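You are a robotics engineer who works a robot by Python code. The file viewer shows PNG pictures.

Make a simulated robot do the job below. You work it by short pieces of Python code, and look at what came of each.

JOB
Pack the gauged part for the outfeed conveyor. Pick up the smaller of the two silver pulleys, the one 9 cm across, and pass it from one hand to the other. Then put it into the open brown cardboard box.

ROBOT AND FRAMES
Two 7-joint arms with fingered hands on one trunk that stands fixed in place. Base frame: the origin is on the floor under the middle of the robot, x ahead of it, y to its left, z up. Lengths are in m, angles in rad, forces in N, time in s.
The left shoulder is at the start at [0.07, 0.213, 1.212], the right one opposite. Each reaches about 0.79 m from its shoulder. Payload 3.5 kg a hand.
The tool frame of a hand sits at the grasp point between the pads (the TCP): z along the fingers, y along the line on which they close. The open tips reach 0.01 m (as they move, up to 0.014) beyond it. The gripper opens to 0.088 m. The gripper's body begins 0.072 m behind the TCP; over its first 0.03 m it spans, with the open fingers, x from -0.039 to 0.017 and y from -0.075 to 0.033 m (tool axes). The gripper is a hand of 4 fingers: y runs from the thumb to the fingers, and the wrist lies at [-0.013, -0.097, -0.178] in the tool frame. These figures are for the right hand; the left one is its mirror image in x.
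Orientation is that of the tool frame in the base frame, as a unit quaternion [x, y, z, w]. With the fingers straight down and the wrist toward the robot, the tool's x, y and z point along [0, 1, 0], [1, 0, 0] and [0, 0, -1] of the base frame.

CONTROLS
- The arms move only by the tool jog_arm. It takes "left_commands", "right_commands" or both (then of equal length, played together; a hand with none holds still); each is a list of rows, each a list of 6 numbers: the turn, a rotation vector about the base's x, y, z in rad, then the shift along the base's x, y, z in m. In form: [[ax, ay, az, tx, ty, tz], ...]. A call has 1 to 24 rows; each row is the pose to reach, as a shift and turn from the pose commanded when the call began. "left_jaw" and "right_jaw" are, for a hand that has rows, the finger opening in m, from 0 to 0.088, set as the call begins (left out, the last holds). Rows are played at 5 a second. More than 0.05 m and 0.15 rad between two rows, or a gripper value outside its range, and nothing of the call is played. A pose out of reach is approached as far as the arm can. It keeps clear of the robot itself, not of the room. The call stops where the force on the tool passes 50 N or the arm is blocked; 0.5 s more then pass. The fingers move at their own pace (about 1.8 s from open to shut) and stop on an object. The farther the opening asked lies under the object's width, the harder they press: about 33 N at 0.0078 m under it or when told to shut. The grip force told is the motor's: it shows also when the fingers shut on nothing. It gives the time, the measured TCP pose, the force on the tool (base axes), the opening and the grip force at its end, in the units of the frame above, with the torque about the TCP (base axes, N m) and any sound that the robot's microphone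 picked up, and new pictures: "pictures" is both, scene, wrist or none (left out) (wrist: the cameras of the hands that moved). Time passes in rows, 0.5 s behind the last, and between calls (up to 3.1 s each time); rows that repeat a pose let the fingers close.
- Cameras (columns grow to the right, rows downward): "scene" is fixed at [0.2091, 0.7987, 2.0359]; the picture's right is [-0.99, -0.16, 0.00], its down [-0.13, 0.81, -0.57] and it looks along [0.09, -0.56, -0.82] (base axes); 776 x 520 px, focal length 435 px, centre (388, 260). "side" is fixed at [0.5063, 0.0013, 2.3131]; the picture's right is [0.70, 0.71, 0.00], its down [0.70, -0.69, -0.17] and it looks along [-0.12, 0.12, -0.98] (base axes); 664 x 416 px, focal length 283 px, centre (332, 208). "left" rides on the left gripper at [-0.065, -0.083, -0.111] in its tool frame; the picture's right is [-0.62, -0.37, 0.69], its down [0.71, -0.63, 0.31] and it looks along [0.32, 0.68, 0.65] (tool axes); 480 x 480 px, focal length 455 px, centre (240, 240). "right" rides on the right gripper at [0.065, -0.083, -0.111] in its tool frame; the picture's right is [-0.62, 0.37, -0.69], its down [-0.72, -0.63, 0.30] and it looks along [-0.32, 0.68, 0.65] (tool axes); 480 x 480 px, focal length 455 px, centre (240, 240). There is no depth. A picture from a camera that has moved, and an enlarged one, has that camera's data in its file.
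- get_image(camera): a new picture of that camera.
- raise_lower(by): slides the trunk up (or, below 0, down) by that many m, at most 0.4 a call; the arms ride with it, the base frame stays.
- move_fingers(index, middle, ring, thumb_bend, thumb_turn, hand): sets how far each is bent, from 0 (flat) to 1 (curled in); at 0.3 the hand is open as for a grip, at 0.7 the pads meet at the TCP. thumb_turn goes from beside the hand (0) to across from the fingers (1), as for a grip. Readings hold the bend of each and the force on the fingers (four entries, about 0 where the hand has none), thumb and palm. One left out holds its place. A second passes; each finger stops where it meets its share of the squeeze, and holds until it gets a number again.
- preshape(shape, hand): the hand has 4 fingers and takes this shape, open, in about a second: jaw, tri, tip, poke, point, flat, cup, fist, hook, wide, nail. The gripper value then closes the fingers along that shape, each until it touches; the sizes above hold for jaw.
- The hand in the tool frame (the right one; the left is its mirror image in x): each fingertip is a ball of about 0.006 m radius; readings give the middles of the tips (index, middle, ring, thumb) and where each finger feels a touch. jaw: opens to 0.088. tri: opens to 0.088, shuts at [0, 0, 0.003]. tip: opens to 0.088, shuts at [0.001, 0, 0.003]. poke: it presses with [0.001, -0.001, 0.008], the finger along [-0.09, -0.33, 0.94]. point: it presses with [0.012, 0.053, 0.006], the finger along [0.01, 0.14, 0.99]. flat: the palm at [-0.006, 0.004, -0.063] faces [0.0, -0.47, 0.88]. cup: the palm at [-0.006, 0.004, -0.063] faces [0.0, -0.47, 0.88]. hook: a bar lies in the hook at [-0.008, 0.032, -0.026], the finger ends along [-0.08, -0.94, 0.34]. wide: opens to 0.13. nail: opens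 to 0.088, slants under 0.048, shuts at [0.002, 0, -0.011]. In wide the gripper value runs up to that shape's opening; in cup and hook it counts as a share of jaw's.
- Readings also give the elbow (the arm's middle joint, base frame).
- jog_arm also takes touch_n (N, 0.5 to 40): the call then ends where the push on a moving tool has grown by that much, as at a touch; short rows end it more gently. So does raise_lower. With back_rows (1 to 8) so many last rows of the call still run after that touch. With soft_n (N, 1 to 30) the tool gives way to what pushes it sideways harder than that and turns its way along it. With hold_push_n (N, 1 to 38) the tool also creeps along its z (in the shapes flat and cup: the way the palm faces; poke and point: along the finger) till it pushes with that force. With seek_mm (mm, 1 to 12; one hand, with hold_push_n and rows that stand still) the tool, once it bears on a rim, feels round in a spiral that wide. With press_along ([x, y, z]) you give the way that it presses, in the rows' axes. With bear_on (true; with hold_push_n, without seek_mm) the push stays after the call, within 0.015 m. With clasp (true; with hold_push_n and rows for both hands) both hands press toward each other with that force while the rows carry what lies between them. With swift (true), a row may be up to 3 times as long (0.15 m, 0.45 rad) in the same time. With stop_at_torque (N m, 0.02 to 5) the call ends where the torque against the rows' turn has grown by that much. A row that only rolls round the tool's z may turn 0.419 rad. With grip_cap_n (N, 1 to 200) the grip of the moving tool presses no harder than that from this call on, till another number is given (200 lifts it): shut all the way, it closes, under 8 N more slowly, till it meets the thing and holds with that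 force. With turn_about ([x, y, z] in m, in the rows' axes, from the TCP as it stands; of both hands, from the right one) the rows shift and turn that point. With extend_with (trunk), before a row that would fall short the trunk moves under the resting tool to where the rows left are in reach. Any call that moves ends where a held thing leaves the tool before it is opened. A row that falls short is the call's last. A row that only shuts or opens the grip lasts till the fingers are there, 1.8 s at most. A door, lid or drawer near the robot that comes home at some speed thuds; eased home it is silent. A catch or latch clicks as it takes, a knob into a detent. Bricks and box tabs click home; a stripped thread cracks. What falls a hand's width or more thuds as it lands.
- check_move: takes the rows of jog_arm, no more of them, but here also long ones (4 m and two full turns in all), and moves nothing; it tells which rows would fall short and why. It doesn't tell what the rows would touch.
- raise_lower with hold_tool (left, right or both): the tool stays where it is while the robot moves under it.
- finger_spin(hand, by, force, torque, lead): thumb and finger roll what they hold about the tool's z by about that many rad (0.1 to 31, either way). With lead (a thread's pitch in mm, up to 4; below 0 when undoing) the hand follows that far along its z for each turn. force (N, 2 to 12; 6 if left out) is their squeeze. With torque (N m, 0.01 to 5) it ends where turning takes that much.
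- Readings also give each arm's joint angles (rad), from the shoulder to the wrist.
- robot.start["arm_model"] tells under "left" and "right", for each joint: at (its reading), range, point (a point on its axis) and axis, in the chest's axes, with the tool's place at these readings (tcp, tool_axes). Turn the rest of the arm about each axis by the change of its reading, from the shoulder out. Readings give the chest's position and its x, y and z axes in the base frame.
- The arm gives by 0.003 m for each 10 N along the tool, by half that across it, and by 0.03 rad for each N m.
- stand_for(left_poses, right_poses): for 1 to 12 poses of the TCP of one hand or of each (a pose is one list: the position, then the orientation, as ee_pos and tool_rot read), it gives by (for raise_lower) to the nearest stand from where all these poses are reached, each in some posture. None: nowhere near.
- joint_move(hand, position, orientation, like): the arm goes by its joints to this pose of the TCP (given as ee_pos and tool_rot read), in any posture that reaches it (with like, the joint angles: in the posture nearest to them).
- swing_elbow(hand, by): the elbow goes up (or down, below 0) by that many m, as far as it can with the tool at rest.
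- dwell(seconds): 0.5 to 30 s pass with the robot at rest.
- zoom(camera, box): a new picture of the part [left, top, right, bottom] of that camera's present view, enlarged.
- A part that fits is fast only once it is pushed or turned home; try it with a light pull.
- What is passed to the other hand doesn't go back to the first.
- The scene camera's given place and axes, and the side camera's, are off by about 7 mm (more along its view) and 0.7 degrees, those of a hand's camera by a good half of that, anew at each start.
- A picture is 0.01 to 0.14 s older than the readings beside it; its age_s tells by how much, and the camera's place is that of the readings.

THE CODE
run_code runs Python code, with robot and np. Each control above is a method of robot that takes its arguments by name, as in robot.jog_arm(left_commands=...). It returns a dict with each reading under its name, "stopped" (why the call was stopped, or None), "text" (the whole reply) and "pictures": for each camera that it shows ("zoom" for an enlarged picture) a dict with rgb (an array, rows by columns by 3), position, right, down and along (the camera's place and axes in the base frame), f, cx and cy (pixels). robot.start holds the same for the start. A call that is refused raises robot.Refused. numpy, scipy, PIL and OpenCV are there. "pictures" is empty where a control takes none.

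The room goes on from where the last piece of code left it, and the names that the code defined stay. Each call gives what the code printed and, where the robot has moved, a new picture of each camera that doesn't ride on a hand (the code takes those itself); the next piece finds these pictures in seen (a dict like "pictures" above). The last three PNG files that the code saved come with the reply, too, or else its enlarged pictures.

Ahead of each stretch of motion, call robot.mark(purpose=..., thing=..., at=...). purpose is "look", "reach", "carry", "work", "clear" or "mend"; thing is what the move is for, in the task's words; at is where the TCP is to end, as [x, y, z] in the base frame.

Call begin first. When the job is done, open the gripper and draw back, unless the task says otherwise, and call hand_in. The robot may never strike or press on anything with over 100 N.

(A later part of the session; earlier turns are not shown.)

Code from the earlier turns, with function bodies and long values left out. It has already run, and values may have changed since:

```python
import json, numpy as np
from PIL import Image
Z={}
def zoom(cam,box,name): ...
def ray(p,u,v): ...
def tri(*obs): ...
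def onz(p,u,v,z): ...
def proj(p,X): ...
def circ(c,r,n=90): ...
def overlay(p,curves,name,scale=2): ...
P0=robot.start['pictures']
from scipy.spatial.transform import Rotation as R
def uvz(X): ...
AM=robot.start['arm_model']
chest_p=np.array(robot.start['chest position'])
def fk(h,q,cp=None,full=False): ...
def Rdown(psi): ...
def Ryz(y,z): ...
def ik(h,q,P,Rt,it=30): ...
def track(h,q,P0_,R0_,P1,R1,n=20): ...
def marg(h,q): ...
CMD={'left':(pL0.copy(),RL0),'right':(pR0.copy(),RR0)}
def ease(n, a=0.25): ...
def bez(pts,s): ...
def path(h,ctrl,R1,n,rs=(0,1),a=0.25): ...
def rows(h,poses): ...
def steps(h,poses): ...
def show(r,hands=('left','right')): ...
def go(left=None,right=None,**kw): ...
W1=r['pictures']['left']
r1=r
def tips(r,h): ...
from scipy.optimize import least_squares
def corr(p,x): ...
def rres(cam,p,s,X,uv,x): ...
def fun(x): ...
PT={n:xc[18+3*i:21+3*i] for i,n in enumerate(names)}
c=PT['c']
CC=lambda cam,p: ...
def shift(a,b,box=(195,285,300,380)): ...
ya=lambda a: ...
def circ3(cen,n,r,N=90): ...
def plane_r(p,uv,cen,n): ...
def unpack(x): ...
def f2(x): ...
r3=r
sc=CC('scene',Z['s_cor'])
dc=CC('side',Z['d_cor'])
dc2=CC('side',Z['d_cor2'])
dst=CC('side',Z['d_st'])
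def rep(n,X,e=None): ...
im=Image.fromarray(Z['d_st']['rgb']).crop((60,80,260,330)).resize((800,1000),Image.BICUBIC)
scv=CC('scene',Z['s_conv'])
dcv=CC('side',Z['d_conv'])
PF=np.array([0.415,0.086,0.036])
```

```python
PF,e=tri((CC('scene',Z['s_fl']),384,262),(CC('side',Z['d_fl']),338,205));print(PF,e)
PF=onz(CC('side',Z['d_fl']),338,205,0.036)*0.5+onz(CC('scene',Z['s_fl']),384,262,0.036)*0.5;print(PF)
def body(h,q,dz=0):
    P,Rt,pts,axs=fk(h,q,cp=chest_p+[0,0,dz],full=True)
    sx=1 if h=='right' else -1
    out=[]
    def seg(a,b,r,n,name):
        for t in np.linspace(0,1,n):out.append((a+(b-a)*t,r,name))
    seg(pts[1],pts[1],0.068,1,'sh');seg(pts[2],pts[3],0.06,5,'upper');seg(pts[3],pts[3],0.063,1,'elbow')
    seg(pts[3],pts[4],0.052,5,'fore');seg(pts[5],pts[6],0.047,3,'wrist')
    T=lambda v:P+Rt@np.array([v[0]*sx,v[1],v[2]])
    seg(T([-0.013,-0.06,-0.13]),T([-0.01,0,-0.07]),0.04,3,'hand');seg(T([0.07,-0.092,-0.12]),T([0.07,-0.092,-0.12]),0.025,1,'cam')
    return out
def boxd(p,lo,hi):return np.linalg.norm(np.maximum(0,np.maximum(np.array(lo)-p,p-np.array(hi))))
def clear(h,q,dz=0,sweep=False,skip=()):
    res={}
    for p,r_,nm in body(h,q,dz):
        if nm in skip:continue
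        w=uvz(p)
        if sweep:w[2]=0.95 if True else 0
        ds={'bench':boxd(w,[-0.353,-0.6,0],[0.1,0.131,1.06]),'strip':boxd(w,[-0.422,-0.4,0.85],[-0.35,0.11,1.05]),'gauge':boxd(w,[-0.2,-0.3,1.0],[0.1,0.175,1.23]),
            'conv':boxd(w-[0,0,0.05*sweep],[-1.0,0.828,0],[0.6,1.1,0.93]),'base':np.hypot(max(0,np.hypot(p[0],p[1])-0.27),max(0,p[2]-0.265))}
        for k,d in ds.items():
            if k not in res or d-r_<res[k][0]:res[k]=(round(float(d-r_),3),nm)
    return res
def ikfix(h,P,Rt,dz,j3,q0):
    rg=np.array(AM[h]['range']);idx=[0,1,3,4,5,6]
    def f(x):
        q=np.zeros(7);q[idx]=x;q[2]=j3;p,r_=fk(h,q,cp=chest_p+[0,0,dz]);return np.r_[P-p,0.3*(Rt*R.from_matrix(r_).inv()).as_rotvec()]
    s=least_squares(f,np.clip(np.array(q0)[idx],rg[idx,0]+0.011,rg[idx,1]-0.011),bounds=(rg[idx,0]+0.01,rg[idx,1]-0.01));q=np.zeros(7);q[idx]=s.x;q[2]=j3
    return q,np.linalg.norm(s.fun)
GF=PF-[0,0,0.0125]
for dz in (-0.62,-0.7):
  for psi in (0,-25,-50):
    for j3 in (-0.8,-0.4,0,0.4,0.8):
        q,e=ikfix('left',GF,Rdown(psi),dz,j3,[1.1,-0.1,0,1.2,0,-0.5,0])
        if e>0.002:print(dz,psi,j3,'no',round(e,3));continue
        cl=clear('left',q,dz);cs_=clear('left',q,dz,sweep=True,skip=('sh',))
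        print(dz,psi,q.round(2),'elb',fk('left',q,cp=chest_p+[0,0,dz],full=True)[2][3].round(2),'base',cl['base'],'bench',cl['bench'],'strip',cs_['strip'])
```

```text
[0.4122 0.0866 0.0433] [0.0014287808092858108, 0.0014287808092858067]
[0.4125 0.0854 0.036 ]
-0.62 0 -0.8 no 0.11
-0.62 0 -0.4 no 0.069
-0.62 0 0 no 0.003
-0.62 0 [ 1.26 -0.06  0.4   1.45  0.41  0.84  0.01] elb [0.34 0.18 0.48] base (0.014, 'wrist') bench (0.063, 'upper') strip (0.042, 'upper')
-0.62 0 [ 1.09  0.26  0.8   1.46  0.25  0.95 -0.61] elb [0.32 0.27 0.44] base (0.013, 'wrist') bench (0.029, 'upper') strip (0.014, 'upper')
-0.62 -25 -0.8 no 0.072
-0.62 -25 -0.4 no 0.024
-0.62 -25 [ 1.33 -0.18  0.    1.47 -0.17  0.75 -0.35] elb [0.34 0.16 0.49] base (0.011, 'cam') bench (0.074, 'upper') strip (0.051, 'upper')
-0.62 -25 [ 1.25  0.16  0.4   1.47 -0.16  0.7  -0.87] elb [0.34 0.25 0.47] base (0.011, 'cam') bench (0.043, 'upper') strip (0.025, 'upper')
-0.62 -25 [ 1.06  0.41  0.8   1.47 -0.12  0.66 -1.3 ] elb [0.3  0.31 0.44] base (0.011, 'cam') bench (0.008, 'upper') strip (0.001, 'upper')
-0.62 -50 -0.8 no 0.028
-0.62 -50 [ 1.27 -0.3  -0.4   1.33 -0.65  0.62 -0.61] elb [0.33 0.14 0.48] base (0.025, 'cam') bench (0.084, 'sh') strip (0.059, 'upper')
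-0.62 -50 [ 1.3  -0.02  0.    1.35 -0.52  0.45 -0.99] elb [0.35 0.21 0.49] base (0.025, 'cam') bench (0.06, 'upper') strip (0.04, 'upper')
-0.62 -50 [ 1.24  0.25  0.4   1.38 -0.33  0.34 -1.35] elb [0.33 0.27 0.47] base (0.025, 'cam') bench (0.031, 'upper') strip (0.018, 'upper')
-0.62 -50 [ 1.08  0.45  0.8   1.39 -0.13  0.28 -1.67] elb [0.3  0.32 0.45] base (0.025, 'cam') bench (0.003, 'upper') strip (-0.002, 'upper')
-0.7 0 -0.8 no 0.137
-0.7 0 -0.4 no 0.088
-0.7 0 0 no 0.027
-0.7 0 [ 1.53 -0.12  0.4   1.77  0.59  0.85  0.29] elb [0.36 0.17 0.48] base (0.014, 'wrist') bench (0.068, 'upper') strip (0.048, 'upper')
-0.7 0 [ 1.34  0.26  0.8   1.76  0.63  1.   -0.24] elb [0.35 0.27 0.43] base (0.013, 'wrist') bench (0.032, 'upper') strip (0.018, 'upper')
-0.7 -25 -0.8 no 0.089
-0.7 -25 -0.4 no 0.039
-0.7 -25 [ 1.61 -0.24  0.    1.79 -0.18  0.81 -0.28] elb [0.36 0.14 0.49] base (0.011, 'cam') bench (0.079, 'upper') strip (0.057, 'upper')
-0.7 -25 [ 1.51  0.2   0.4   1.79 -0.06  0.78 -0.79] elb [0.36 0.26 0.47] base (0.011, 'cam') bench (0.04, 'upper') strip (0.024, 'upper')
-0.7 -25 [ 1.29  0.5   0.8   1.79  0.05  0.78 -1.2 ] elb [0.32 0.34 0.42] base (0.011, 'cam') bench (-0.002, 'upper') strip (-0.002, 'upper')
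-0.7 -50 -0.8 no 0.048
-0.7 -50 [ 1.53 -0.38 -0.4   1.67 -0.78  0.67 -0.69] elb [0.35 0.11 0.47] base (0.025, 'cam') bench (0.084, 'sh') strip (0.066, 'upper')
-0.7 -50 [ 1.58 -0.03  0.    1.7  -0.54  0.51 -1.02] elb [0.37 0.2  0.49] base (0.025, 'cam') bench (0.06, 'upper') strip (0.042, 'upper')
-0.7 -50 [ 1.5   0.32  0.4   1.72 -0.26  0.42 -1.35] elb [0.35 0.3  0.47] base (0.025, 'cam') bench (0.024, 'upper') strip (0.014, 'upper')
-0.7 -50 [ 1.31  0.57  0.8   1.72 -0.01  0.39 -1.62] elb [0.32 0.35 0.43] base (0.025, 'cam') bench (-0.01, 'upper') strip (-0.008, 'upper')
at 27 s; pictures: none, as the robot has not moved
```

```python
dcb=CC('side',Z['d_cor'])
print([ (lambda X:(X.round(3),round(np.hypot(X[0],X[1]),3)))(onz(dcb,*uv,0.24)) for uv in [(268,252),(297,285),(315,343),(303,385),(272,415),(108,345),(107,380)]])
rn=r3
qL=np.array(rn['left_joint angles']);qR=np.array(rn['right_joint angles'])
for h in ('left','right'):CMD[h]=(np.array(rn[h+'_ee_pos']),R.from_quat(rn[h+'_tool_rot']))
def az(a):return np.array([np.cos(np.radians(a)),np.sin(np.radians(a)),0])
def Rside(a,down=0):
    d=np.radians(down);z=az(a)*np.cos(d)+np.array([0,0,-np.sin(d)]);return Ryz([0,0,-1] if down<89 else -az(a),z)
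def hand_pts(h,p,r_,w=0.06):
    sx=1 if h=='right' else -1
    L=[([0,-w,0],0.008),([0,-w*0.8,-0.04],0.013),([0.005,w,0],0.008),([-0.023,w,0],0.008),([0.005,w*0.9,-0.04],0.011),([-0.028,w*0.9,-0.04],0.011),([-0.01,0,-0.085],0.035),([0,-0.04,-0.075],0.02),([-0.013,-0.06,-0.13],0.045),([0.07,-0.092,-0.12],0.025),([-0.013,-0.097,-0.178],0.047)]
    return [(p+r_.apply([v[0]*sx,v[1],v[2]]),rr) for v,rr in L]
def ikd(h,q,p,r_,dz):return ik(h,q,p-[0,0,dz],r_)
def simulate(pl,pr,qL,qR,dz=0,verbose=True,wl=0.064,wr=0.04):
    n=len(pl or pr)
    for i in range(n):
        e=e2=0
        if pl:qL,e=ikd('left',qL,*pl[i],dz)
        if pr:qR,e2=ikd('right',qR,*pr[i],dz)
        PL=fk('left',qL,cp=chest_p+[0,0,dz],full=True);PR=fk('right',qR,cp=chest_p+[0,0,dz],full=True)
        A=hand_pts('left',PL[0],R.from_matrix(PL[1]),wl)+[(b[0],b[1]) for b in body('left',qL,dz) if b[2] not in('hand','cam')]
        Bq=hand_pts('right',PR[0],R.from_matrix(PR[1]),wr)+[(b[0],b[1]) for b in body('right',qR,dz) if b[2] not in('hand','cam')]
        d=min(np.linalg.norm(a[0]-b[0])-a[1]-b[1] for a in A for b in Bq)
        cl=clear('left',qL,dz);cr=clear('right',qR,dz)
        mL=min(cl.items(),key=lambda kv:kv[1][0]);mR=min(cr.items(),key=lambda kv:kv[1][0])
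        if verbose and (i%verbose==0 or i==n-1):print(i,'L',qL.round(2),round(e,3),PL[2][3].round(2),mL,'| R',qR.round(2),round(e2,3),PR[2][3].round(2),mR,'gap',round(d,3))
    return qL,qR
DZ=-0.62
RF=Rdown(-45);GF=PF-[0,0,0.0125]+RF.apply([-0.004,0,0])
L1=GF+[0.02,0,0.08-DZ]
R1=np.array([0.44,-0.10,0.33-DZ])
pl=path('left',[[0.5,0.17,1.2],[0.47,0.12,1.0],L1],RF,24,rs=(0.03,1),a=0.15)
pr=path('right',[[0.49,-0.12,1.22],[0.46,-0.11,1.1],R1],Rside(45),24,rs=(0.03,1),a=0.15)
print(steps('left',pl),steps('right',pr))
q1,q2=simulate(pl,pr,qL,qR,verbose=2)
print(clear('left',q1,sweep=True),clear('right',q2,sweep=True))
print(robot.check_move(left_commands=rows('left',pl),right_commands=rows('right',pr))['text'])
```

```text
[(array([-0.053,  0.259,  0.24 ]), np.float64(0.264)), (array([0.06 , 0.252, 0.24 ]), np.float64(0.259)), (array([0.199, 0.182, 0.24 ]), np.float64(0.269)), (array([0.254, 0.088, 0.24 ]), np.float64(0.268)), (array([ 0.254, -0.018,  0.24 ]), np.float64(0.255)), (array([-0.157, -0.19 ,  0.24 ]), np.float64(0.247)), (array([-0.093, -0.25 ,  0.24 ]), np.float64(0.267))]
(np.float64(0.02555546384069064), 0.11908764288449297) (np.float64(0.01659580313799015), 0.11133748359337475)
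0 L [ 2.63  0.39  0.14  1.78 -0.69 -0.66  1.87] 0.0 [0.23 0.32 1.44] ('strip', (0.118, 'sh')) | R [ 1.63  0.8   1.13  2.01 -0.77  0.09 -0.71] 0.0 [ 0.29 -0.41  1.21] ('conv', (0.197, 'fore')) gap 0.044
2 L [ 2.62  0.41  0.06  1.74 -0.73 -0.73  1.72] 0.0 [0.23 0.33 1.43] ('gauge', (0.112, 'fore')) | R [ 1.63  0.87  1.13  2.06 -0.75  0.12 -0.63] 0.0 [ 0.28 -0.42  1.21] ('conv', (0.194, 'fore')) gap 0.089
4 L [ 2.55  0.38 -0.04  1.72 -0.77 -0.74  1.42] 0.0 [0.25 0.32 1.42] ('gauge', (0.094, 'fore')) | R [ 1.62  0.99  1.11  2.16 -0.72  0.2  -0.49] 0.0 [ 0.26 -0.44  1.21] ('conv', (0.192, 'fore')) gap 0.132
6 L [ 2.47  0.32 -0.12  1.72 -0.8  -0.67  1.12] 0.0 [0.27 0.31 1.41] ('gauge', (0.087, 'fore')) | R [ 1.61  1.08  1.08  2.25 -0.69  0.27 -0.34] 0.0 [ 0.23 -0.46  1.2 ] ('conv', (0.191, 'fore')) gap 0.166
8 L [ 2.39  0.23 -0.17  1.75 -0.8  -0.56  0.84] 0.0 [0.29 0.29 1.4 ] ('gauge', (0.09, 'fore')) | R [ 1.58  1.15  1.05  2.32 -0.66  0.34 -0.2 ] 0.0 [ 0.21 -0.47  1.2 ] ('conv', (0.19, 'fore')) gap 0.196
10 L [ 2.3   0.14 -0.2   1.77 -0.79 -0.41  0.57] 0.0 [0.31 0.26 1.39] ('gauge', (0.1, 'fore')) | R [ 1.55  1.19  1.02  2.37 -0.63  0.42 -0.06] 0.0 [ 0.2  -0.48  1.19] ('conv', (0.192, 'fore')) gap 0.22
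12 L [ 2.21  0.06 -0.22  1.8  -0.77 -0.25  0.31] 0.0 [0.32 0.24 1.36] ('gauge', (0.117, 'fore')) | R [ 1.52  1.2   0.99  2.41 -0.58  0.5   0.11] 0.0 [ 0.2  -0.48  1.19] ('conv', (0.182, 'hand')) gap 0.204
14 L [ 2.11 -0.02 -0.21  1.82 -0.74 -0.07  0.08] 0.0 [0.34 0.21 1.34] ('strip', (0.118, 'sh')) | R [ 1.51  1.2   0.96  2.43 -0.51  0.57  0.31] 0.0 [ 0.2  -0.48  1.19] ('conv', (0.171, 'hand')) gap 0.191
16 L [ 1.99 -0.09 -0.2   1.82 -0.71  0.12 -0.14] 0.0 [0.35 0.19 1.31] ('strip', (0.118, 'sh')) | R [ 1.52  1.18  0.93  2.43 -0.39  0.61  0.57] 0.0 [ 0.2  -0.48  1.19] ('conv', (0.166, 'hand')) gap 0.188
18 L [ 1.86 -0.15 -0.18  1.79 -0.66  0.3  -0.36] 0.0 [0.36 0.18 1.27] ('strip', (0.118, 'sh')) | R [ 1.54  1.15  0.91  2.41 -0.25  0.62  0.86] 0.0 [ 0.21 -0.47  1.19] ('conv', (0.165, 'hand')) gap 0.182
20 L [ 1.71 -0.2  -0.18  1.73 -0.62  0.47 -0.55] 0.0 [0.36 0.16 1.23] ('strip', (0.118, 'sh')) | R [ 1.56  1.11  0.9   2.37 -0.11  0.59  1.16] 0.0 [ 0.22 -0.47  1.19] ('conv', (0.168, 'hand')) gap 0.168
22 L [ 1.6  -0.23 -0.18  1.67 -0.59  0.58 -0.68] 0.0 [0.36 0.15 1.19] ('strip', (0.118, 'sh')) | R [ 1.57  1.08  0.89  2.33 -0.03  0.53  1.35] 0.0 [ 0.23 -0.46  1.19] ('conv', (0.151, 'cam')) gap 0.159
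23 L [ 1.58 -0.23 -0.18  1.65 -0.59  0.6  -0.71] 0.0 [0.36 0.15 1.19] ('strip', (0.118, 'sh')) | R [ 1.57  1.07  0.89  2.32 -0.02  0.52  1.38] 0.0 [ 0.23 -0.46  1.19] ('conv', (0.148, 'cam')) gap 0.158
{'bench': (0.078, 'upper'), 'strip': (0.021, 'sh'), 'gauge': (0.187, 'upper'), 'conv': (0.296, 'hand'), 'base': (0.517, 'hand')} {'bench': (0.48, 'hand'), 'strip': (0.442, 'sh'), 'gauge': (0.518, 'hand'), 'conv': (0.033, 'elbow'), 'base': (0.659, 'hand')}
every row is in reach
left fingertips at the last pose, as now bent (base frame): [[0.471, 0.036, 0.727], [0.482, 0.044, 0.726], [0.492, 0.054, 0.729], [0.385, 0.129, 0.727]]
right fingertips at the last pose, as now bent (base frame): [[0.446, -0.102, 0.951], [0.436, -0.092, 0.951], [0.425, -0.083, 0.946], [0.439, -0.101, 0.939]]
at 27 s; pictures: scene, side
```

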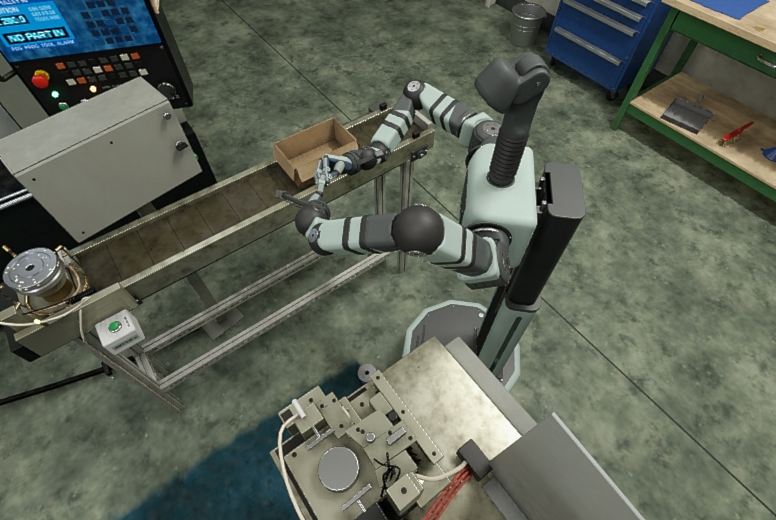

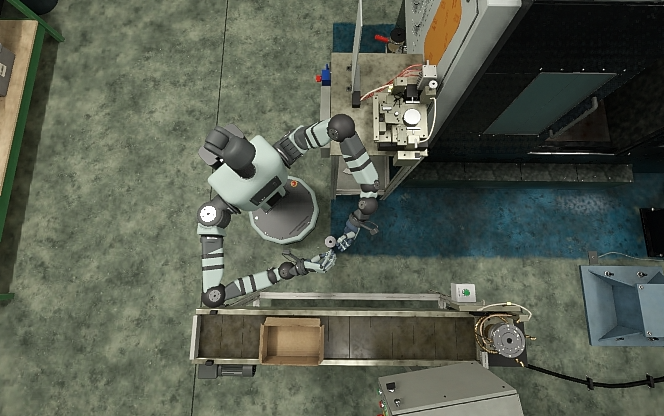

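```python
BC=np.mean([PT[k] for k in ('b0','b1','b2','b3')],0);print('box',BC,uvz(BC),PT['bf'])
def chain(h,q,poses,dz,n=10):
    w=0
    for a,b in zip(poses[:-1],poses[1:]):
        q,e,_=track(h,q,a[0]-[0,0,dz],a[1],b[0]-[0,0,dz],b[1],n);w=max(w,e)
    return q,round(w,4)
for DZ in (-0.58,-0.62):
  for A,R1w in ((45,[0.44,-0.08,0.2]),(45,[0.48,-0.06,0.2]),(45,[0.48,-0.06,0.15]),(60,[0.5,-0.08,0.18])):
    R1=np.array(R1w)-[0,0,DZ]
    pr=path('right',[[0.49,-0.12,1.22],[0.47,-0.09,1.0],R1],Rside(A),24,rs=(0.03,1),a=0.15)
    _,q2=simulate(None,pr,qL,qR,verbose=False)
    cr=clear('right',q2,sweep=True);cb=clear('right',q2,DZ)
    Hc=np.array(R1w)+az(A)*0.1
    q3,w3=chain('right',q2,[(np.array(R1w),Rside(A)),(Hc-az(A)*0.019,Rside(A))],DZ,4)
    P3=Hc-az(A)*0.019-[0,0,DZ]
    q4,w4=chain('right',q3,[(P3,Rside(A)),(np.array([0.55,-0.1,1.1]),Rside(A)),(BC+[0.02,0.02,0.1],Rside(45,25)),(BC+[0.03,0.03,-0.05],Rside(45,25))],0)
    print(DZ,A,R1w,q2.round(2),'conv',cr['conv'],'base',cb['base'],'| hand',w3,clear('right',q3,sweep=True)['conv'],'| box',q4.round(2),w4,clear('right',q4)['conv'])
```

```text
box [ 0.6498 -0.3792  1.0017] [-0.5188  0.973   1.0017] [ 0.6172 -0.5195  0.9043]
-0.58 45 [0.44, -0.08, 0.2] [ 0.99  0.78  0.97  1.79 -0.42  0.38  1.11] conv (0.059, 'elbow') base (0.052, 'wrist') | hand 0.0 (0.069, 'elbow') | box [ 1.61  0.55  0.97  0.52  0.78 -0.8   1.14] 0.0001 (0.011, 'hand')
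-0.58 45 [0.48, -0.06, 0.2] [ 1.02  0.69  1.05  1.67 -0.31  0.36  1.21] conv (0.061, 'elbow') base (0.075, 'wrist') | hand 0.0 (0.079, 'elbow') | box [ 1.6   0.54  0.99  0.48  0.82 -0.8   1.1 ] 0.0001 (0.011, 'hand')
-0.58 45 [0.48, -0.06, 0.15] [ 0.88  0.6   1.09  1.46 -0.36  0.26  1.19] conv (0.083, 'elbow') base (0.07, 'fore') | hand 0.0 (0.105, 'cam') | box [ 1.59  0.52  1.01  0.44  0.85 -0.81  1.06] 0.0001 (0.011, 'hand')
-0.58 60 [0.5, -0.08, 0.18] [ 1.07  0.66  1.    1.41 -0.23 -0.08  1.18] conv (0.049, 'cam') base (0.144, 'wrist') | hand 0.0 (0.069, 'cam') | box [ 1.65  0.58  0.88  0.61  0.67 -0.8   1.26] 0.0001 (0.011, 'hand')
-0.62 45 [0.44, -0.08, 0.2] [ 1.11  0.84  0.95  1.94 -0.37  0.45  1.13] conv (0.047, 'elbow') base (0.052, 'wrist') | hand 0.0 (0.054, 'elbow') | box [ 1.63  0.56  0.94  0.55  0.75 -0.8   1.17] 0.0001 (0.011, 'hand')
-0.62 45 [0.48, -0.06, 0.2] [ 1.13  0.75  1.03  1.82 -0.25  0.42  1.24] conv (0.048, 'elbow') base (0.075, 'wrist') | hand 0.0 (0.063, 'elbow') | box [ 1.61  0.55  0.97  0.51  0.79 -0.8   1.13] 0.0001 (0.011, 'hand')
-0.62 45 [0.48, -0.06, 0.15] [ 0.99  0.67  1.06  1.63 -0.32  0.34  1.2 ] conv (0.065, 'elbow') base (0.071, 'wrist') | hand 0.0 (0.084, 'elbow') | box [ 1.6   0.53  1.    0.47  0.82 -0.8   1.09] 0.0001 (0.011, 'hand')
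-0.62 60 [0.5, -0.08, 0.18] [ 1.19  0.74  0.98  1.57 -0.17 -0.02  1.2 ] conv (0.044, 'elbow') base (0.144, 'wrist') | hand 0.0 (0.062, 'elbow') | box [ 1.66  0.58  0.86  0.62  0.65 -0.8   1.27] 0.0001 (0.011, 'hand')
at 27 s; pictures: none, as the robot has not moved
```

```python
DZ=-0.60
L1=GF+[0.0,0,0.085-DZ]
R1=np.array([0.48,-0.06,0.16-DZ]);RS=Rside(45)
pl=path('left',[[0.5,0.17,1.2],[0.46,0.12,0.95],L1],RF,24,rs=(0.03,1),a=0.15)
pr=path('right',[[0.49,-0.13,1.22],[0.48,-0.09,1.0],R1],RS,24,rs=(0.03,1),a=0.15)
print(steps('left',pl),steps('right',pr))
q1,q2=simulate(pl,pr,qL,qR,verbose=3)
print(clear('left',q1,sweep=True),clear('right',q2,sweep=True),clear('left',q1,DZ)['base'],clear('right',q2,DZ)['base'])
ck=robot.check_move(left_commands=rows('left',pl),right_commands=rows('right',pr))['text'];print(ck)
assert 'every row is in reach' in ck
robot.mark(purpose='mend',thing='the smaller silver pulley, fallen to the floor',at=[float(x) for x in GF])
r=robot.preshape(shape='jaw',hand='right')
r=go(left=pl,right=pr,right_jaw=0.068);show(r);r4=r
q1=np.array(r['left_joint angles']);q2=np.array(r['right_joint angles'])
print(clear('left',q1,sweep=True),clear('right',q2,sweep=True))
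p=zoom('side',[255,120,355,220],'d_sh')
p=zoom('side',[190,210,370,340],'d_rarm')
```

```text
(np.float64(0.02630126989368085), 0.11908764288449297) (np.float64(0.024724697002930705), 0.11133748359337475)
0 L [ 2.63  0.39  0.14  1.78 -0.69 -0.66  1.87] 0.0 [0.23 0.32 1.44] ('strip', (0.118, 'sh')) | R [ 1.63  0.81  1.13  2.01 -0.77  0.08 -0.71] 0.0 [ 0.29 -0.41  1.21] ('conv', (0.196, 'fore')) gap 0.046
3 L [ 2.58  0.4   0.01  1.73 -0.75 -0.74  1.56] 0.0 [0.24 0.33 1.43] ('gauge', (0.1, 'fore')) | R [ 1.6   0.97  1.1   2.1  -0.76  0.09 -0.57] 0.0 [ 0.26 -0.44  1.2 ] ('conv', (0.178, 'fore')) gap 0.133
6 L [ 2.47  0.31 -0.12  1.74 -0.8  -0.65  1.1 ] 0.0 [0.27 0.31 1.41] ('gauge', (0.085, 'fore')) | R [ 1.46  1.06  1.03  2.16 -0.82  0.15 -0.42] 0.0 [ 0.23 -0.46  1.18] ('conv', (0.153, 'fore')) gap 0.177
9 L [ 2.33  0.19 -0.2   1.78 -0.8  -0.46  0.67] 0.0 [0.3  0.27 1.39] ('gauge', (0.091, 'fore')) | R [ 1.31  1.03  0.99  2.15 -0.88  0.25 -0.26] 0.0 [ 0.23 -0.45  1.15] ('conv', (0.145, 'fore')) gap 0.191
12 L [ 2.19  0.07 -0.22  1.82 -0.77 -0.22  0.28] 0.0 [0.33 0.24 1.36] ('gauge', (0.114, 'fore')) | R [ 1.18  0.95  0.98  2.08 -0.88  0.36 -0.03] 0.0 [ 0.24 -0.44  1.13] ('conv', (0.126, 'hand')) gap 0.178
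15 L [ 2.02 -0.04 -0.21  1.84 -0.72  0.06 -0.07] 0.0 [0.35 0.21 1.32] ('strip', (0.118, 'sh')) | R [ 1.1   0.86  0.98  1.98 -0.79  0.44  0.3 ] 0.0 [ 0.25 -0.42  1.1 ] ('conv', (0.133, 'fore')) gap 0.146
18 L [ 1.82 -0.14 -0.18  1.81 -0.67  0.35 -0.4 ] 0.0 [0.36 0.18 1.26] ('strip', (0.118, 'sh')) | R [ 1.04  0.78  1.    1.84 -0.6   0.46  0.7 ] 0.0 [ 0.26 -0.4   1.08] ('conv', (0.123, 'cam')) gap 0.108
21 L [ 1.6  -0.21 -0.17  1.71 -0.61  0.59 -0.67] 0.0 [0.36 0.16 1.19] ('strip', (0.118, 'sh')) | R [ 0.98  0.69  1.05  1.66 -0.38  0.37  1.09] 0.0 [ 0.27 -0.38  1.07] ('conv', (0.109, 'cam')) gap 0.072
23 L [ 1.53 -0.23 -0.17  1.66 -0.59  0.65 -0.74] 0.0 [0.36 0.15 1.17] ('strip', (0.118, 'sh')) | R [ 0.96  0.66  1.06  1.59 -0.33  0.32  1.2 ] 0.0 [ 0.27 -0.37  1.06] ('conv', (0.106, 'cam')) gap 0.063
{'bench': (0.077, 'upper'), 'strip': (0.021, 'sh'), 'gauge': (0.182, 'fore'), 'conv': (0.31, 'hand'), 'base': (0.497, 'hand')} {'bench': (0.463, 'hand'), 'strip': (0.442, 'sh'), 'gauge': (0.486, 'hand'), 'conv': (0.069, 'elbow'), 'base': (0.482, 'hand')} (0.016, 'cam') (0.071, 'wrist')
every row is in reach
left fingertips at the last pose, as now bent (base frame): [[0.451, 0.036, 0.712], [0.462, 0.044, 0.711], [0.472, 0.054, 0.714], [0.365, 0.129, 0.712]]
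right fingertips at the last pose, as now bent (base frame): [[0.486, -0.062, 0.761], [0.476, -0.052, 0.761], [0.465, -0.043, 0.756], [0.479, -0.061, 0.749]]
t 33.6 stopped None
  left_ee_pos [0.4102, 0.0819, 0.7053]
  left_tool_rot [0.923, 0.384, -0.003, 0.001]
  left_force [0.1, 0.0, -0.4]
  left_wrist_torque [-0.04, 0.01, 0.0]
  left_width 0.1151
  left_grip_force 0.1
  left_shape wide
  left_bend [0.21, 0.21, 0.19, 0.0, 1.0]
  left_finger forces [0.1, 0.1, 0.1, 0.0, 0.0, 0.0]
  left_fingertips [[-0.0055, 0.0618, -0.0064], [0.01, 0.0643, -0.005], [0.0234, 0.0633, -0.008], [0.0003, -0.0638, -0.0058]]
  left_joint angles [1.539, -0.176, -0.124, 1.681, -0.576, 0.641, -0.798]
  left_elbow [0.3591, 0.1664, 1.1687]
  right_ee_pos [0.4805, -0.0604, 0.758]
  right_tool_rot [0.654, -0.271, 0.272, -0.652]
  right_force [-0.2, 0.7, -0.5]
  right_wrist_torque [-0.02, 0.02, -0.01]
  right_width 0.0683
  right_grip_force 0.0
  right_shape jaw
  right_bend [0.39, 0.39, 0.39, 0.39, 0.99]
  right_finger forces [0.0, 0.0, 0.0, 0.0, 0.0, 0.0]
  right_fingertips [[0.005, 0.0396, 0.004], [-0.0091, 0.0401, 0.0028], [-0.0232, 0.0407, -0.0004], [0.0006, -0.0393, 0.0031]]
  right_joint angles [0.967, 0.663, 1.065, 1.614, -0.328, 0.337, 1.185]
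  right_elbow [0.2663, -0.3771, 1.0568]
  left joints allow a turn about the tool's z of [3.316, -2.269]
  right joints allow a turn about the tool's z of [1.92, -1.745]
  trunk travel left (down, up) [-0.774, 0.066]
  chest position [0.0044, -0.001, 1.2091]
{'bench': (0.073, 'upper'), 'strip': (0.021, 'sh'), 'gauge': (0.177, 'upper'), 'conv': (0.312, 'hand'), 'base': (0.499, 'hand')} {'bench': (0.461, 'hand'), 'strip': (0.442, 'sh'), 'gauge': (0.485, 'hand'), 'conv': (0.068, 'elbow'), 'base': (0.485, 'hand')}
d_sh (416, 664, 3) {'position': array([0.5063, 0.0013, 2.3131]), 'right': array([0.6991, 0.715 , 0.    ]), 'down': array([ 0.7042, -0.6886, -0.1729]), 'along': array([-0.1236,  0.1209, -0.9849]), 'f': 1178.9, 'cx': 444.3, 'cy': 366.1, 'age_s': 0.036}
d_rarm (416, 664, 3) {'position': array([0.5063, 0.0013, 2.3131]), 'right': array([0.6991, 0.715 , 0.    ]), 'down': array([ 0.7042, -0.6886, -0.1729]), 'along': array([-0.1236,  0.1209, -0.9849]), 'f': 906.8, 'cx': 498.4, 'cy': -6.4, 'age_s': 0.036}
at 34 s; pictures: scene, side, d_sh.png, d_rarm.png
```

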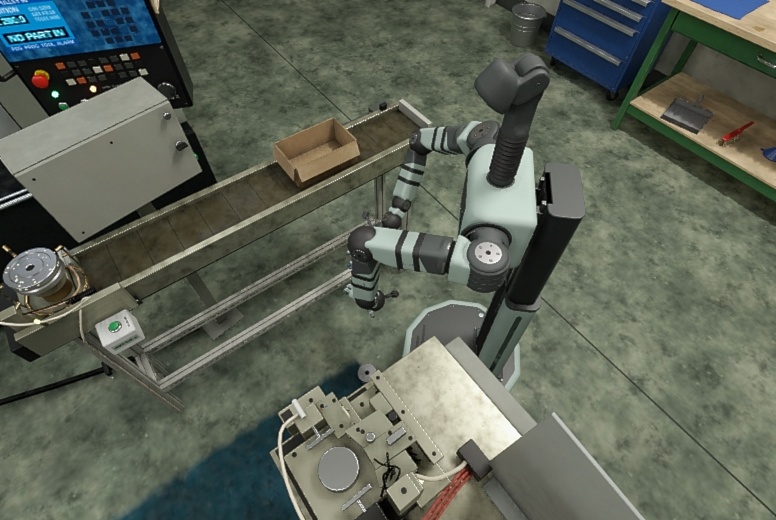

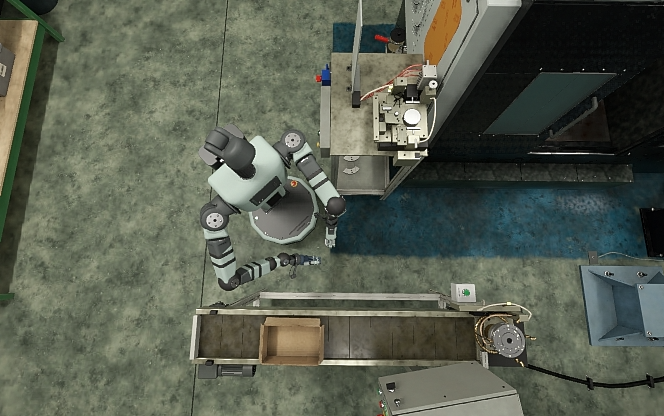

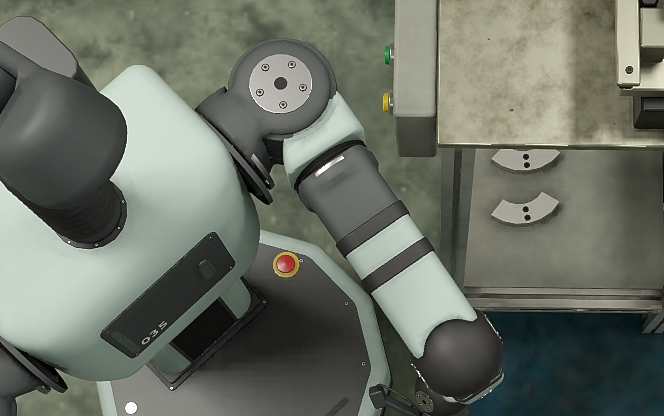

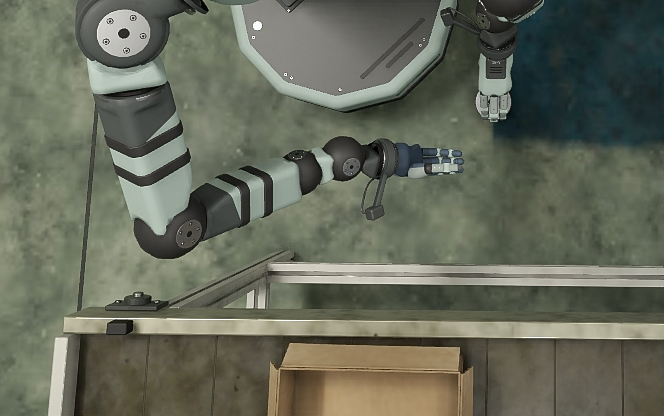

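```python
ds=CC('side',Z['d_sh']);dr=CC('side',Z['d_rarm'])
for z in (1.17,1.21,1.25):
    rep('arm root corner',onz(ds,365,128,z));rep('shoulder',onz(ds,336,80,z));rep('upper',onz(ds,378,160,z))
for z in (0.92,1.03):rep('strip corner low/top',onz(ds,397,156,z) if z<1 else onz(ds,396,116,z))
rep('yellow',onz(ds,383,102,0.97))
rep('r elbow',onz(dr,165,258,1.057));rep('bearing',onz(dr,137,292,0.87));rep('r cam',onz(dr,375,219,0.85))
for uv in [(441,14),(446,8),(447,24)]:
    X=onz(dr,*uv,0.82);print('l cam',X,np.hypot(X[0],X[1]))
for z in (0.05,0.15,0.24):
    X=onz(dr,457,22,z);print('base edge',X,np.hypot(X[0],X[1]))
zoom('side',[295,205,345,255],'d_lc')
zoom('scene',[335,280,445,390],'s_lc')
```

```text
arm root corner [0.133 0.259 1.17 ] uv [-0.427  0.157  1.17 ] 
shoulder [0.075 0.274 1.17 ] uv [-0.457  0.105  1.17 ] 
upper [0.167 0.245 1.17 ] uv [-0.413  0.191  1.17 ] 
arm root corner [0.146 0.25  1.21 ] uv [-0.424  0.172  1.21 ] 
shoulder [0.09  0.264 1.21 ] uv [-0.454  0.123  1.21 ] 
upper [0.179 0.237 1.21 ] uv [-0.411  0.205  1.21 ] 
arm root corner [0.159 0.241 1.25 ] uv [-0.421  0.188  1.25 ] 
shoulder [0.105 0.255 1.25 ] uv [-0.45  0.14  1.25] 
upper [0.191 0.228 1.25 ] uv [-0.409  0.22   1.25 ] 
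strip corner low/top [0.105 0.319 0.92 ] uv [-0.404  0.095  0.92 ] 
strip corner low/top [0.102 0.326 1.03 ] uv [-0.401  0.088  1.03 ] 
yellow [0.059 0.343 0.97 ] uv [-0.419  0.046  0.97 ] 
r elbow [ 0.297 -0.408  1.057] uv [-0.787  0.742  1.057] 
bearing [ 0.274 -0.532  0.87 ] uv [-0.891  0.813  0.87 ] 
r cam [ 0.447 -0.203  0.85 ] uv [-0.535  0.705  0.85 ] 
l cam [0.2803 0.097  0.82  ] 0.29664181728990835
l cam [0.2788 0.1099 0.82  ] 0.2997266628004414
l cam [0.2994 0.0926 0.82  ] 0.3133578946192567
base edge [0.2072 0.1604 0.05  ] 0.2620798870232002
base edge [0.2204 0.1535 0.15  ] 0.26855562041523984
base edge [0.2322 0.1472 0.24  ] 0.274943387966421
d_lc (416, 664, 3) {'position': array([0.5063, 0.0013, 2.3131]), 'right': array([0.6991, 0.715 , 0.    ]), 'down': array([ 0.7042, -0.6886, -0.1729]), 'along': array([-0.1236,  0.1209, -0.9849]), 'f': 2357.7, 'cx': 431.8, 'cy': 25.0, 'age_s': 0.036}
s_lc (520, 776, 3) {'position': array([0.2091, 0.7987, 2.0359]), 'right': array([-0.9868, -0.1618,  0.    ]), 'down': array([-0.1331,  0.8123, -0.5679]), 'along': array([ 0.0919, -0.5604, -0.8231]), 'f': 2056.9, 'cx': 378.5, 'cy': -94.5, 'age_s': 0.033}
at 34 s; pictures: d_lc.png, s_lc.png
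```

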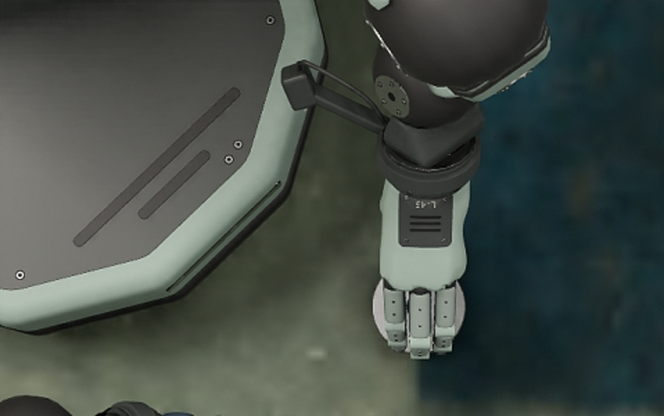

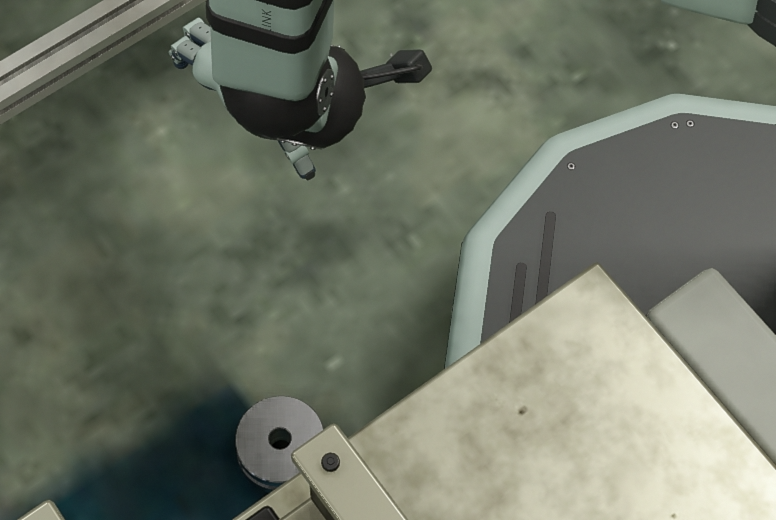

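```python
robot.mark(purpose='mend',thing='the smaller silver pulley, fallen to the floor',at=[float(x) for x in GF])
r=robot.raise_lower(by=-0.4);show(r);r5=r
for h in ('left','right'):CMD[h]=(CMD[h][0]+[0,0,-0.4],CMD[h][1])
print(CMD['left'][0],CMD['right'][0])
W7=robot.get_image(camera='left')['pictures']['left'];W7r=robot.get_image(camera='right')['pictures']['right']
Image.fromarray(np.hstack([W7['rgb'],W7r['rgb']])).resize((1440,720),Image.BICUBIC).save('w2.png')
for psi in (-45,-65):
    print(robot.stand_for(left_poses=[list(GF)+list(Rdown(psi).as_quat())])['text'])
    print(robot.check_move(left_commands=rows('left',[(GF,Rdown(psi))]))['text'])
```

```text
t 39.0 stopped None
  left_ee_pos [0.41, 0.083, 0.3083]
  left_tool_rot [0.923, 0.385, -0.003, 0.001]
  left_force [-0.2, -0.2, -0.5]
  left_wrist_torque [0.03, 0.01, 0.0]
  left_width 0.1151
  left_grip_force 0.1
  left_shape wide
  left_bend [0.21, 0.21, 0.19, 0.0, 1.0]
  left_finger forces [0.0, 0.0, 0.0, 0.0, 0.1, 0.1]
  left_fingertips [[-0.0055, 0.0618, -0.0064], [0.01, 0.0643, -0.005], [0.0234, 0.0633, -0.008], [0.0003, -0.0638, -0.0058]]
  left_joint angles [1.532, -0.176, -0.122, 1.67, -0.571, 0.637, -0.794]
  left_elbow [0.36, 0.1653, 0.7728]
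  right_ee_pos [0.4803, -0.0598, 0.3583]
  right_tool_rot [0.655, -0.27, 0.271, -0.652]
  right_force [0.4, -0.3, 1.0]
  right_wrist_torque [0.0, -0.01, -0.02]
  right_width 0.0683
  right_grip_force 0.1
  right_shape jaw
  right_bend [0.39, 0.39, 0.39, 0.39, 0.99]
  right_finger forces [0.0, 0.0, 0.1, 0.1, 0.0, 0.1]
  right_fingertips [[0.005, 0.0396, 0.004], [-0.0091, 0.0401, 0.0028], [-0.0232, 0.0407, -0.0004], [0.0006, -0.0393, 0.0031]]
  right_joint angles [0.958, 0.658, 1.068, 1.599, -0.328, 0.33, 1.185]
  right_elbow [0.268, -0.3722, 0.6597]
  trunk travel left (down, up) [-0.374, 0.466]
  chest position [0.0017, -0.0013, 0.8126]
[0.4096 0.0826 0.3085] [ 0.48 -0.06  0.36]
by: -0.3
left hand would fall short: row 1 (row 1: the arm is stretched; short by 0.098 m and 0.0 rad; the last pose is in reach with the trunk moved by -0.15 m; with extend_with the robot looks for a place from which the rows are in reach)
left fingertips at the last pose, as now bent (base frame): [[0.451, 0.035, 0.027], [0.462, 0.043, 0.026], [0.472, 0.053, 0.029], [0.365, 0.127, 0.027]]
by: -0.3
left hand would fall short: row 1 (row 1: the arm is stretched; short by 0.113 m and 0.14 rad; the last pose is in reach with the trunk moved by -0.2 m; with extend_with the robot looks for a place from which the rows are in reach)
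left fingertips at the last pose, as now bent (base frame): [[0.432, 0.024, 0.027], [0.445, 0.028, 0.026], [0.458, 0.034, 0.029], [0.383, 0.14, 0.027]]
at 39 s; pictures: scene, side, w2.png
```

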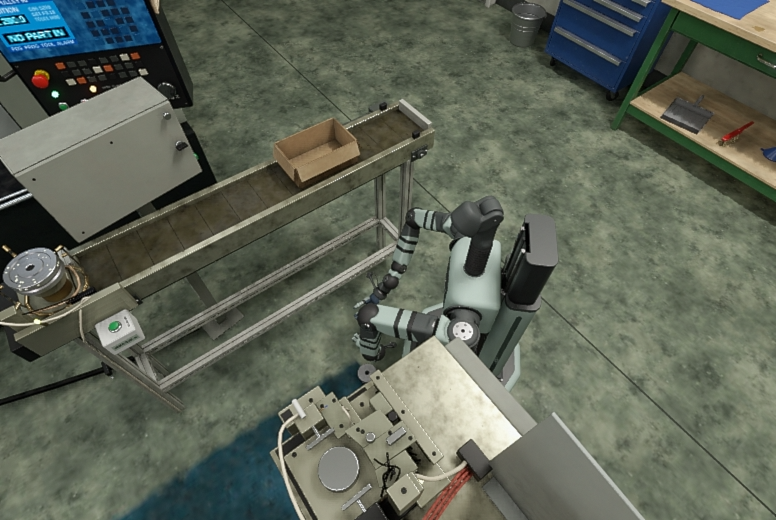

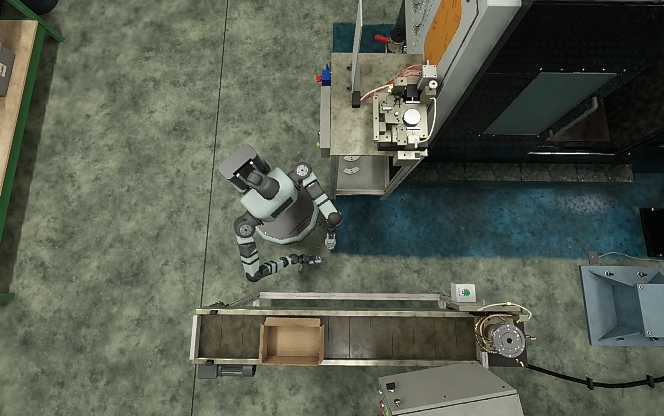

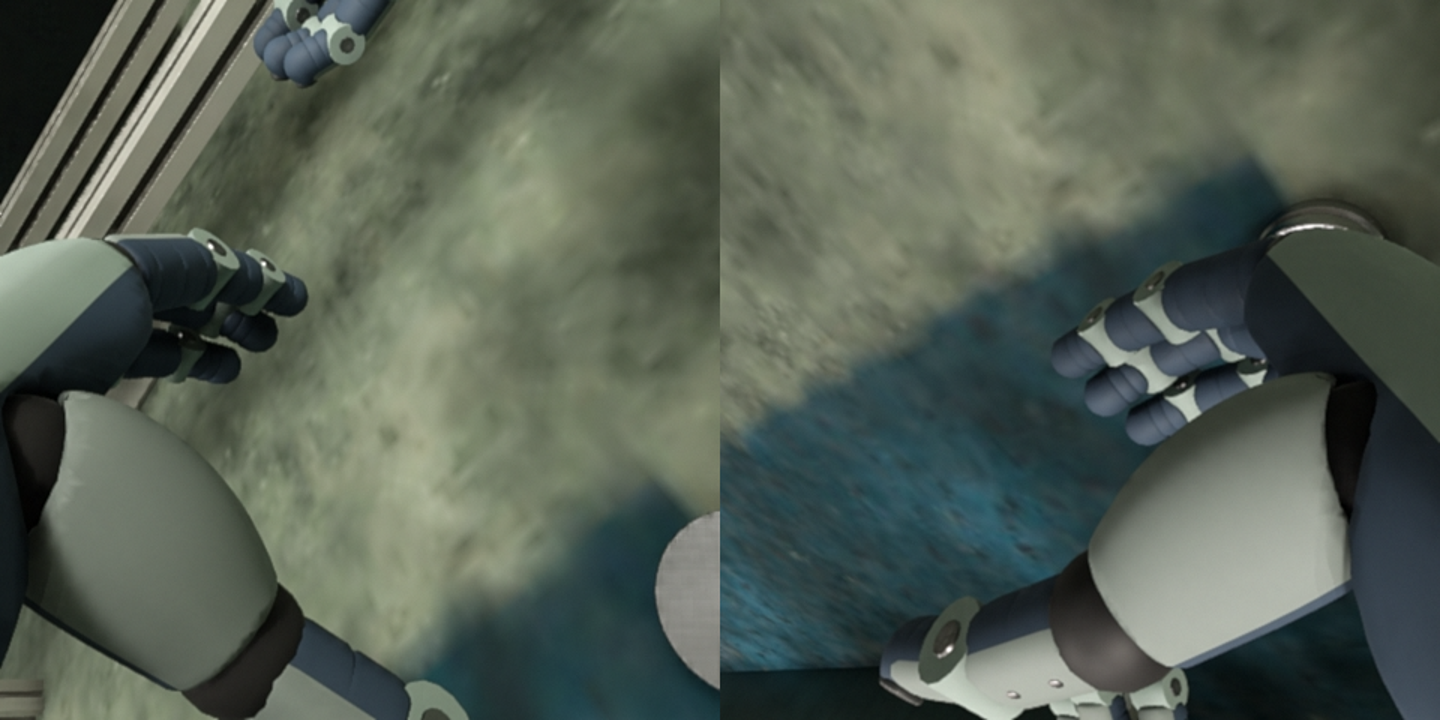

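```python
r=robot.raise_lower(by=-0.2);show(r);r6=r
for h in ('left','right'):CMD[h]=(CMD[h][0]+[0,0,-0.2],CMD[h][1])
W8=robot.get_image(camera='left')['pictures']['left']
T8=tips(r,'left')
overlay(CC('left',W8),[([t],(255,0,0)) for t in T8]+[(circ(PF-[0,0,0.001],0.045),(255,0,0)),(circ(PF,0.0115),(255,0,0)),(circ(PF-[0,0,0.035],0.045),(0,255,0))],'ovw8',2)
print(robot.check_move(left_commands=rows('left',path('left',[GF],RF,7,a=0.4)))['text'])
zoom('side',[300,210,350,260],'d_lc2')
```

```text
t 42.0 stopped None
  left_ee_pos [0.4088, 0.083, 0.1072]
  left_tool_rot [0.923, 0.384, -0.003, 0.001]
  left_force [-0.7, 0.7, -0.5]
  left_wrist_torque [-0.01, 0.02, 0.0]
  left_width 0.1151
  left_grip_force 0.1
  left_shape wide
  left_bend [0.21, 0.21, 0.19, 0.0, 1.0]
  left_finger forces [0.1, 0.0, 0.0, 0.1, 0.0, 0.0]
  left_fingertips [[-0.0055, 0.0618, -0.0064], [0.01, 0.0643, -0.005], [0.0234, 0.0633, -0.008], [0.0003, -0.0638, -0.0058]]
  left_joint angles [1.525, -0.173, -0.122, 1.66, -0.569, 0.634, -0.794]
  left_elbow [0.3598, 0.1642, 0.5701]
  right_ee_pos [0.4799, -0.0591, 0.1577]
  right_tool_rot [0.655, -0.271, 0.272, -0.651]
  right_force [-0.4, 0.5, 0.7]
  right_wrist_torque [0.02, 0.04, 0.0]
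  right_width 0.0683
  right_grip_force 0.1
  right_shape jaw
  right_bend [0.39, 0.39, 0.39, 0.39, 0.99]
  right_finger forces [0.1, 0.1, 0.0, 0.1, 0.1, 0.0]
  right_fingertips [[0.005, 0.0396, 0.004], [-0.0091, 0.0401, 0.0028], [-0.0232, 0.0407, -0.0004], [0.0006, -0.0393, 0.0031]]
  right_joint angles [0.956, 0.654, 1.068, 1.588, -0.332, 0.325, 1.187]
  right_elbow [0.267, -0.3715, 0.4609]
  trunk travel left (down, up) [-0.174, 0.666]
  chest position [0.0021, -0.0001, 0.6136]
every row is in reach
left fingertips at the last pose, as now bent (base frame): [[0.451, 0.035, 0.027], [0.462, 0.043, 0.026], [0.472, 0.053, 0.029], [0.365, 0.127, 0.027]]
d_lc2 (416, 664, 3) {'position': array([0.5063, 0.0013, 2.3131]), 'right': array([0.6991, 0.715 , 0.    ]), 'down': array([ 0.7042, -0.6886, -0.1729]), 'along': array([-0.1236,  0.1209, -0.9849]), 'f': 2357.7, 'cx': 390.2, 'cy': -16.6, 'age_s': 0.036}
at 42 s; pictures: scene, side, ovw8.png, d_lc2.png
```

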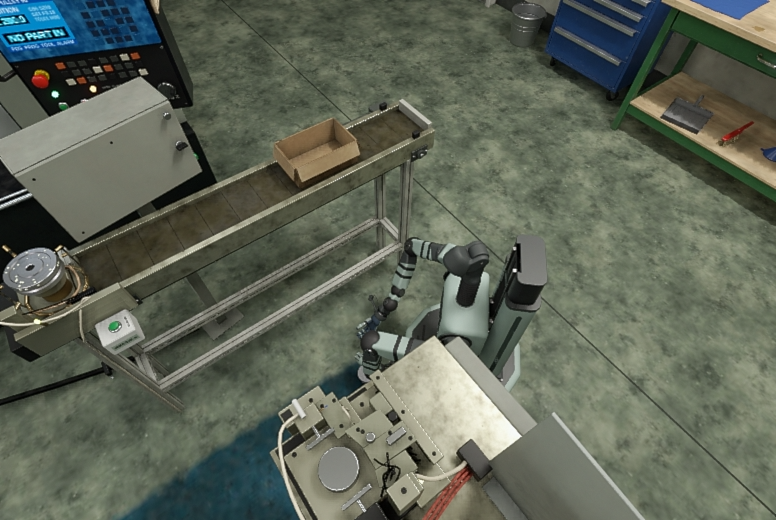

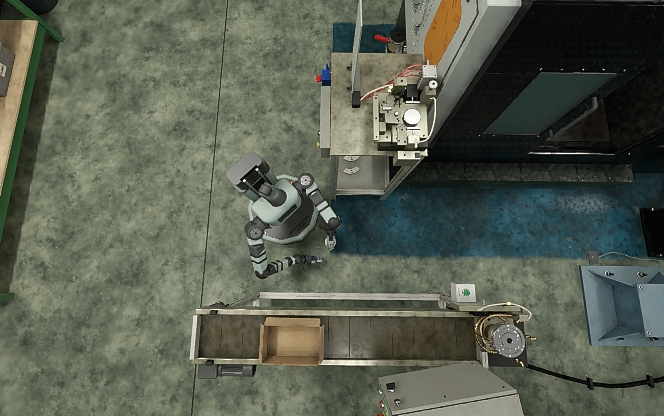

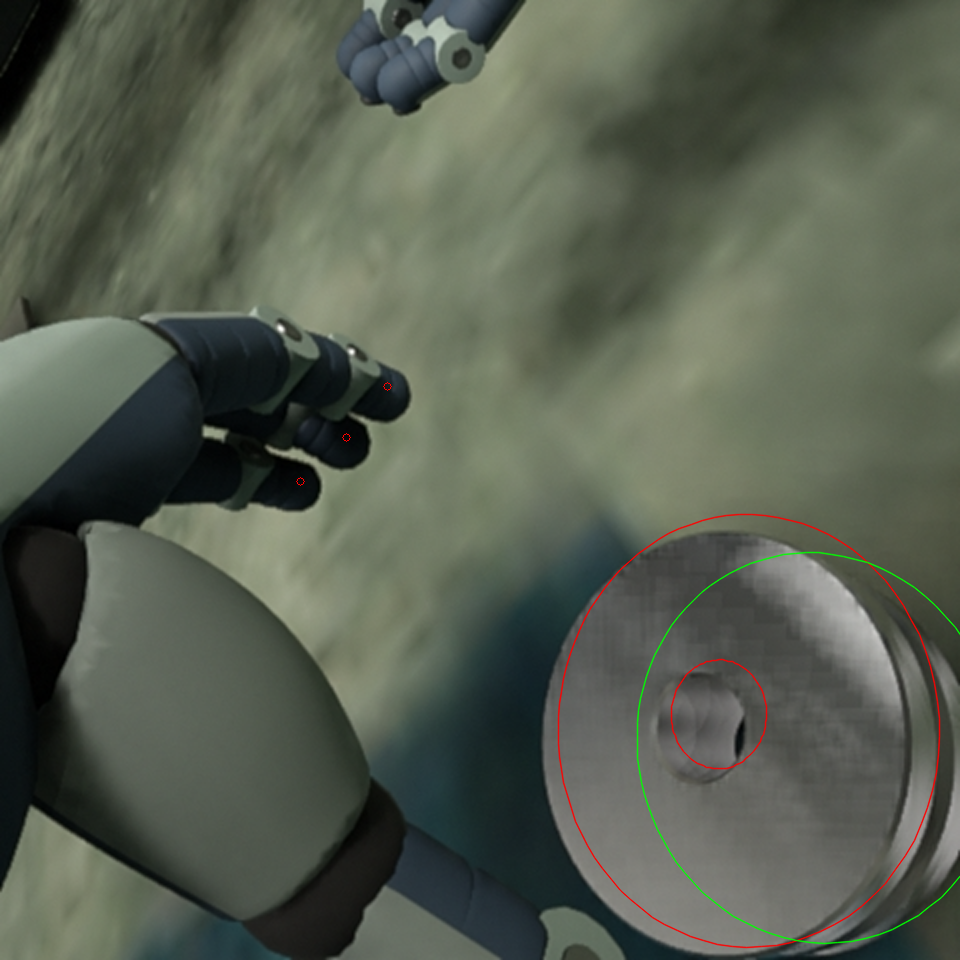

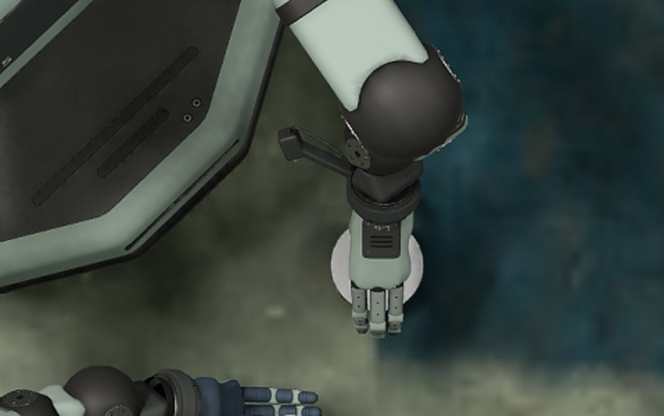

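```python
def fitc(p,edge,bore,c0,zfix=None):
    def f(x):
        cen=np.array([x[0],x[1],x[2] if zfix is None else zfix]);n=np.array([0,0,1.])
        r=[np.linalg.norm(plane_r(p,uv,cen-[0,0,0.001],n))-0.0447 for uv in edge]
        return np.r_[r,plane_r(p,bore,cen,n)[:2],(x[2]-c0[2])*1e-3]
    s=least_squares(f,c0);return s.x,np.abs(s.fun).max()
e1=[(543,715),(735,492),(735,928),(600,558),(600,860),(780,498)]
e8=[(542,740),(715,532),(715,957),(600,590),(590,880),(650,547)]
for zf in (None,1.2095):
    x,m=fitc(CC('left',W1),e1,(706,693),c,zf);print('gauge',x,m,R.from_quat(r1['left_tool_rot']).inv().apply(x-r1['left_ee_pos']))
for zf in (None,0.036):
    x,m=fitc(CC('left',W8),e8,(701,727),PF,zf);print('floor',x,m,R.from_quat(r6['left_tool_rot']).inv().apply(x-r6['left_ee_pos']))
print(W8['position'],np.array(r6['left_ee_pos'])+R.from_quat(r6['left_tool_rot']).apply([-0.065,-0.083,-0.111]))
```

```text
gauge [0.3216 0.6752 1.2072] 0.0006972990003062673 [-0.0004  0.0021  0.0631]
gauge [0.3221 0.6735 1.2095] 0.0011510703515761472 [-0.0014  0.0006  0.0608]
floor [0.416  0.0888 0.0365] 0.0007177197575123362 [0.0096 0.0011 0.0706]
floor [0.4164 0.0887 0.036 ] 0.0007444190129511571 [0.0099 0.0014 0.0711]
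[0.3056 0.0964 0.2182] [0.3046 0.0959 0.2186]
at 42 s; pictures: none, as the robot has not moved
```

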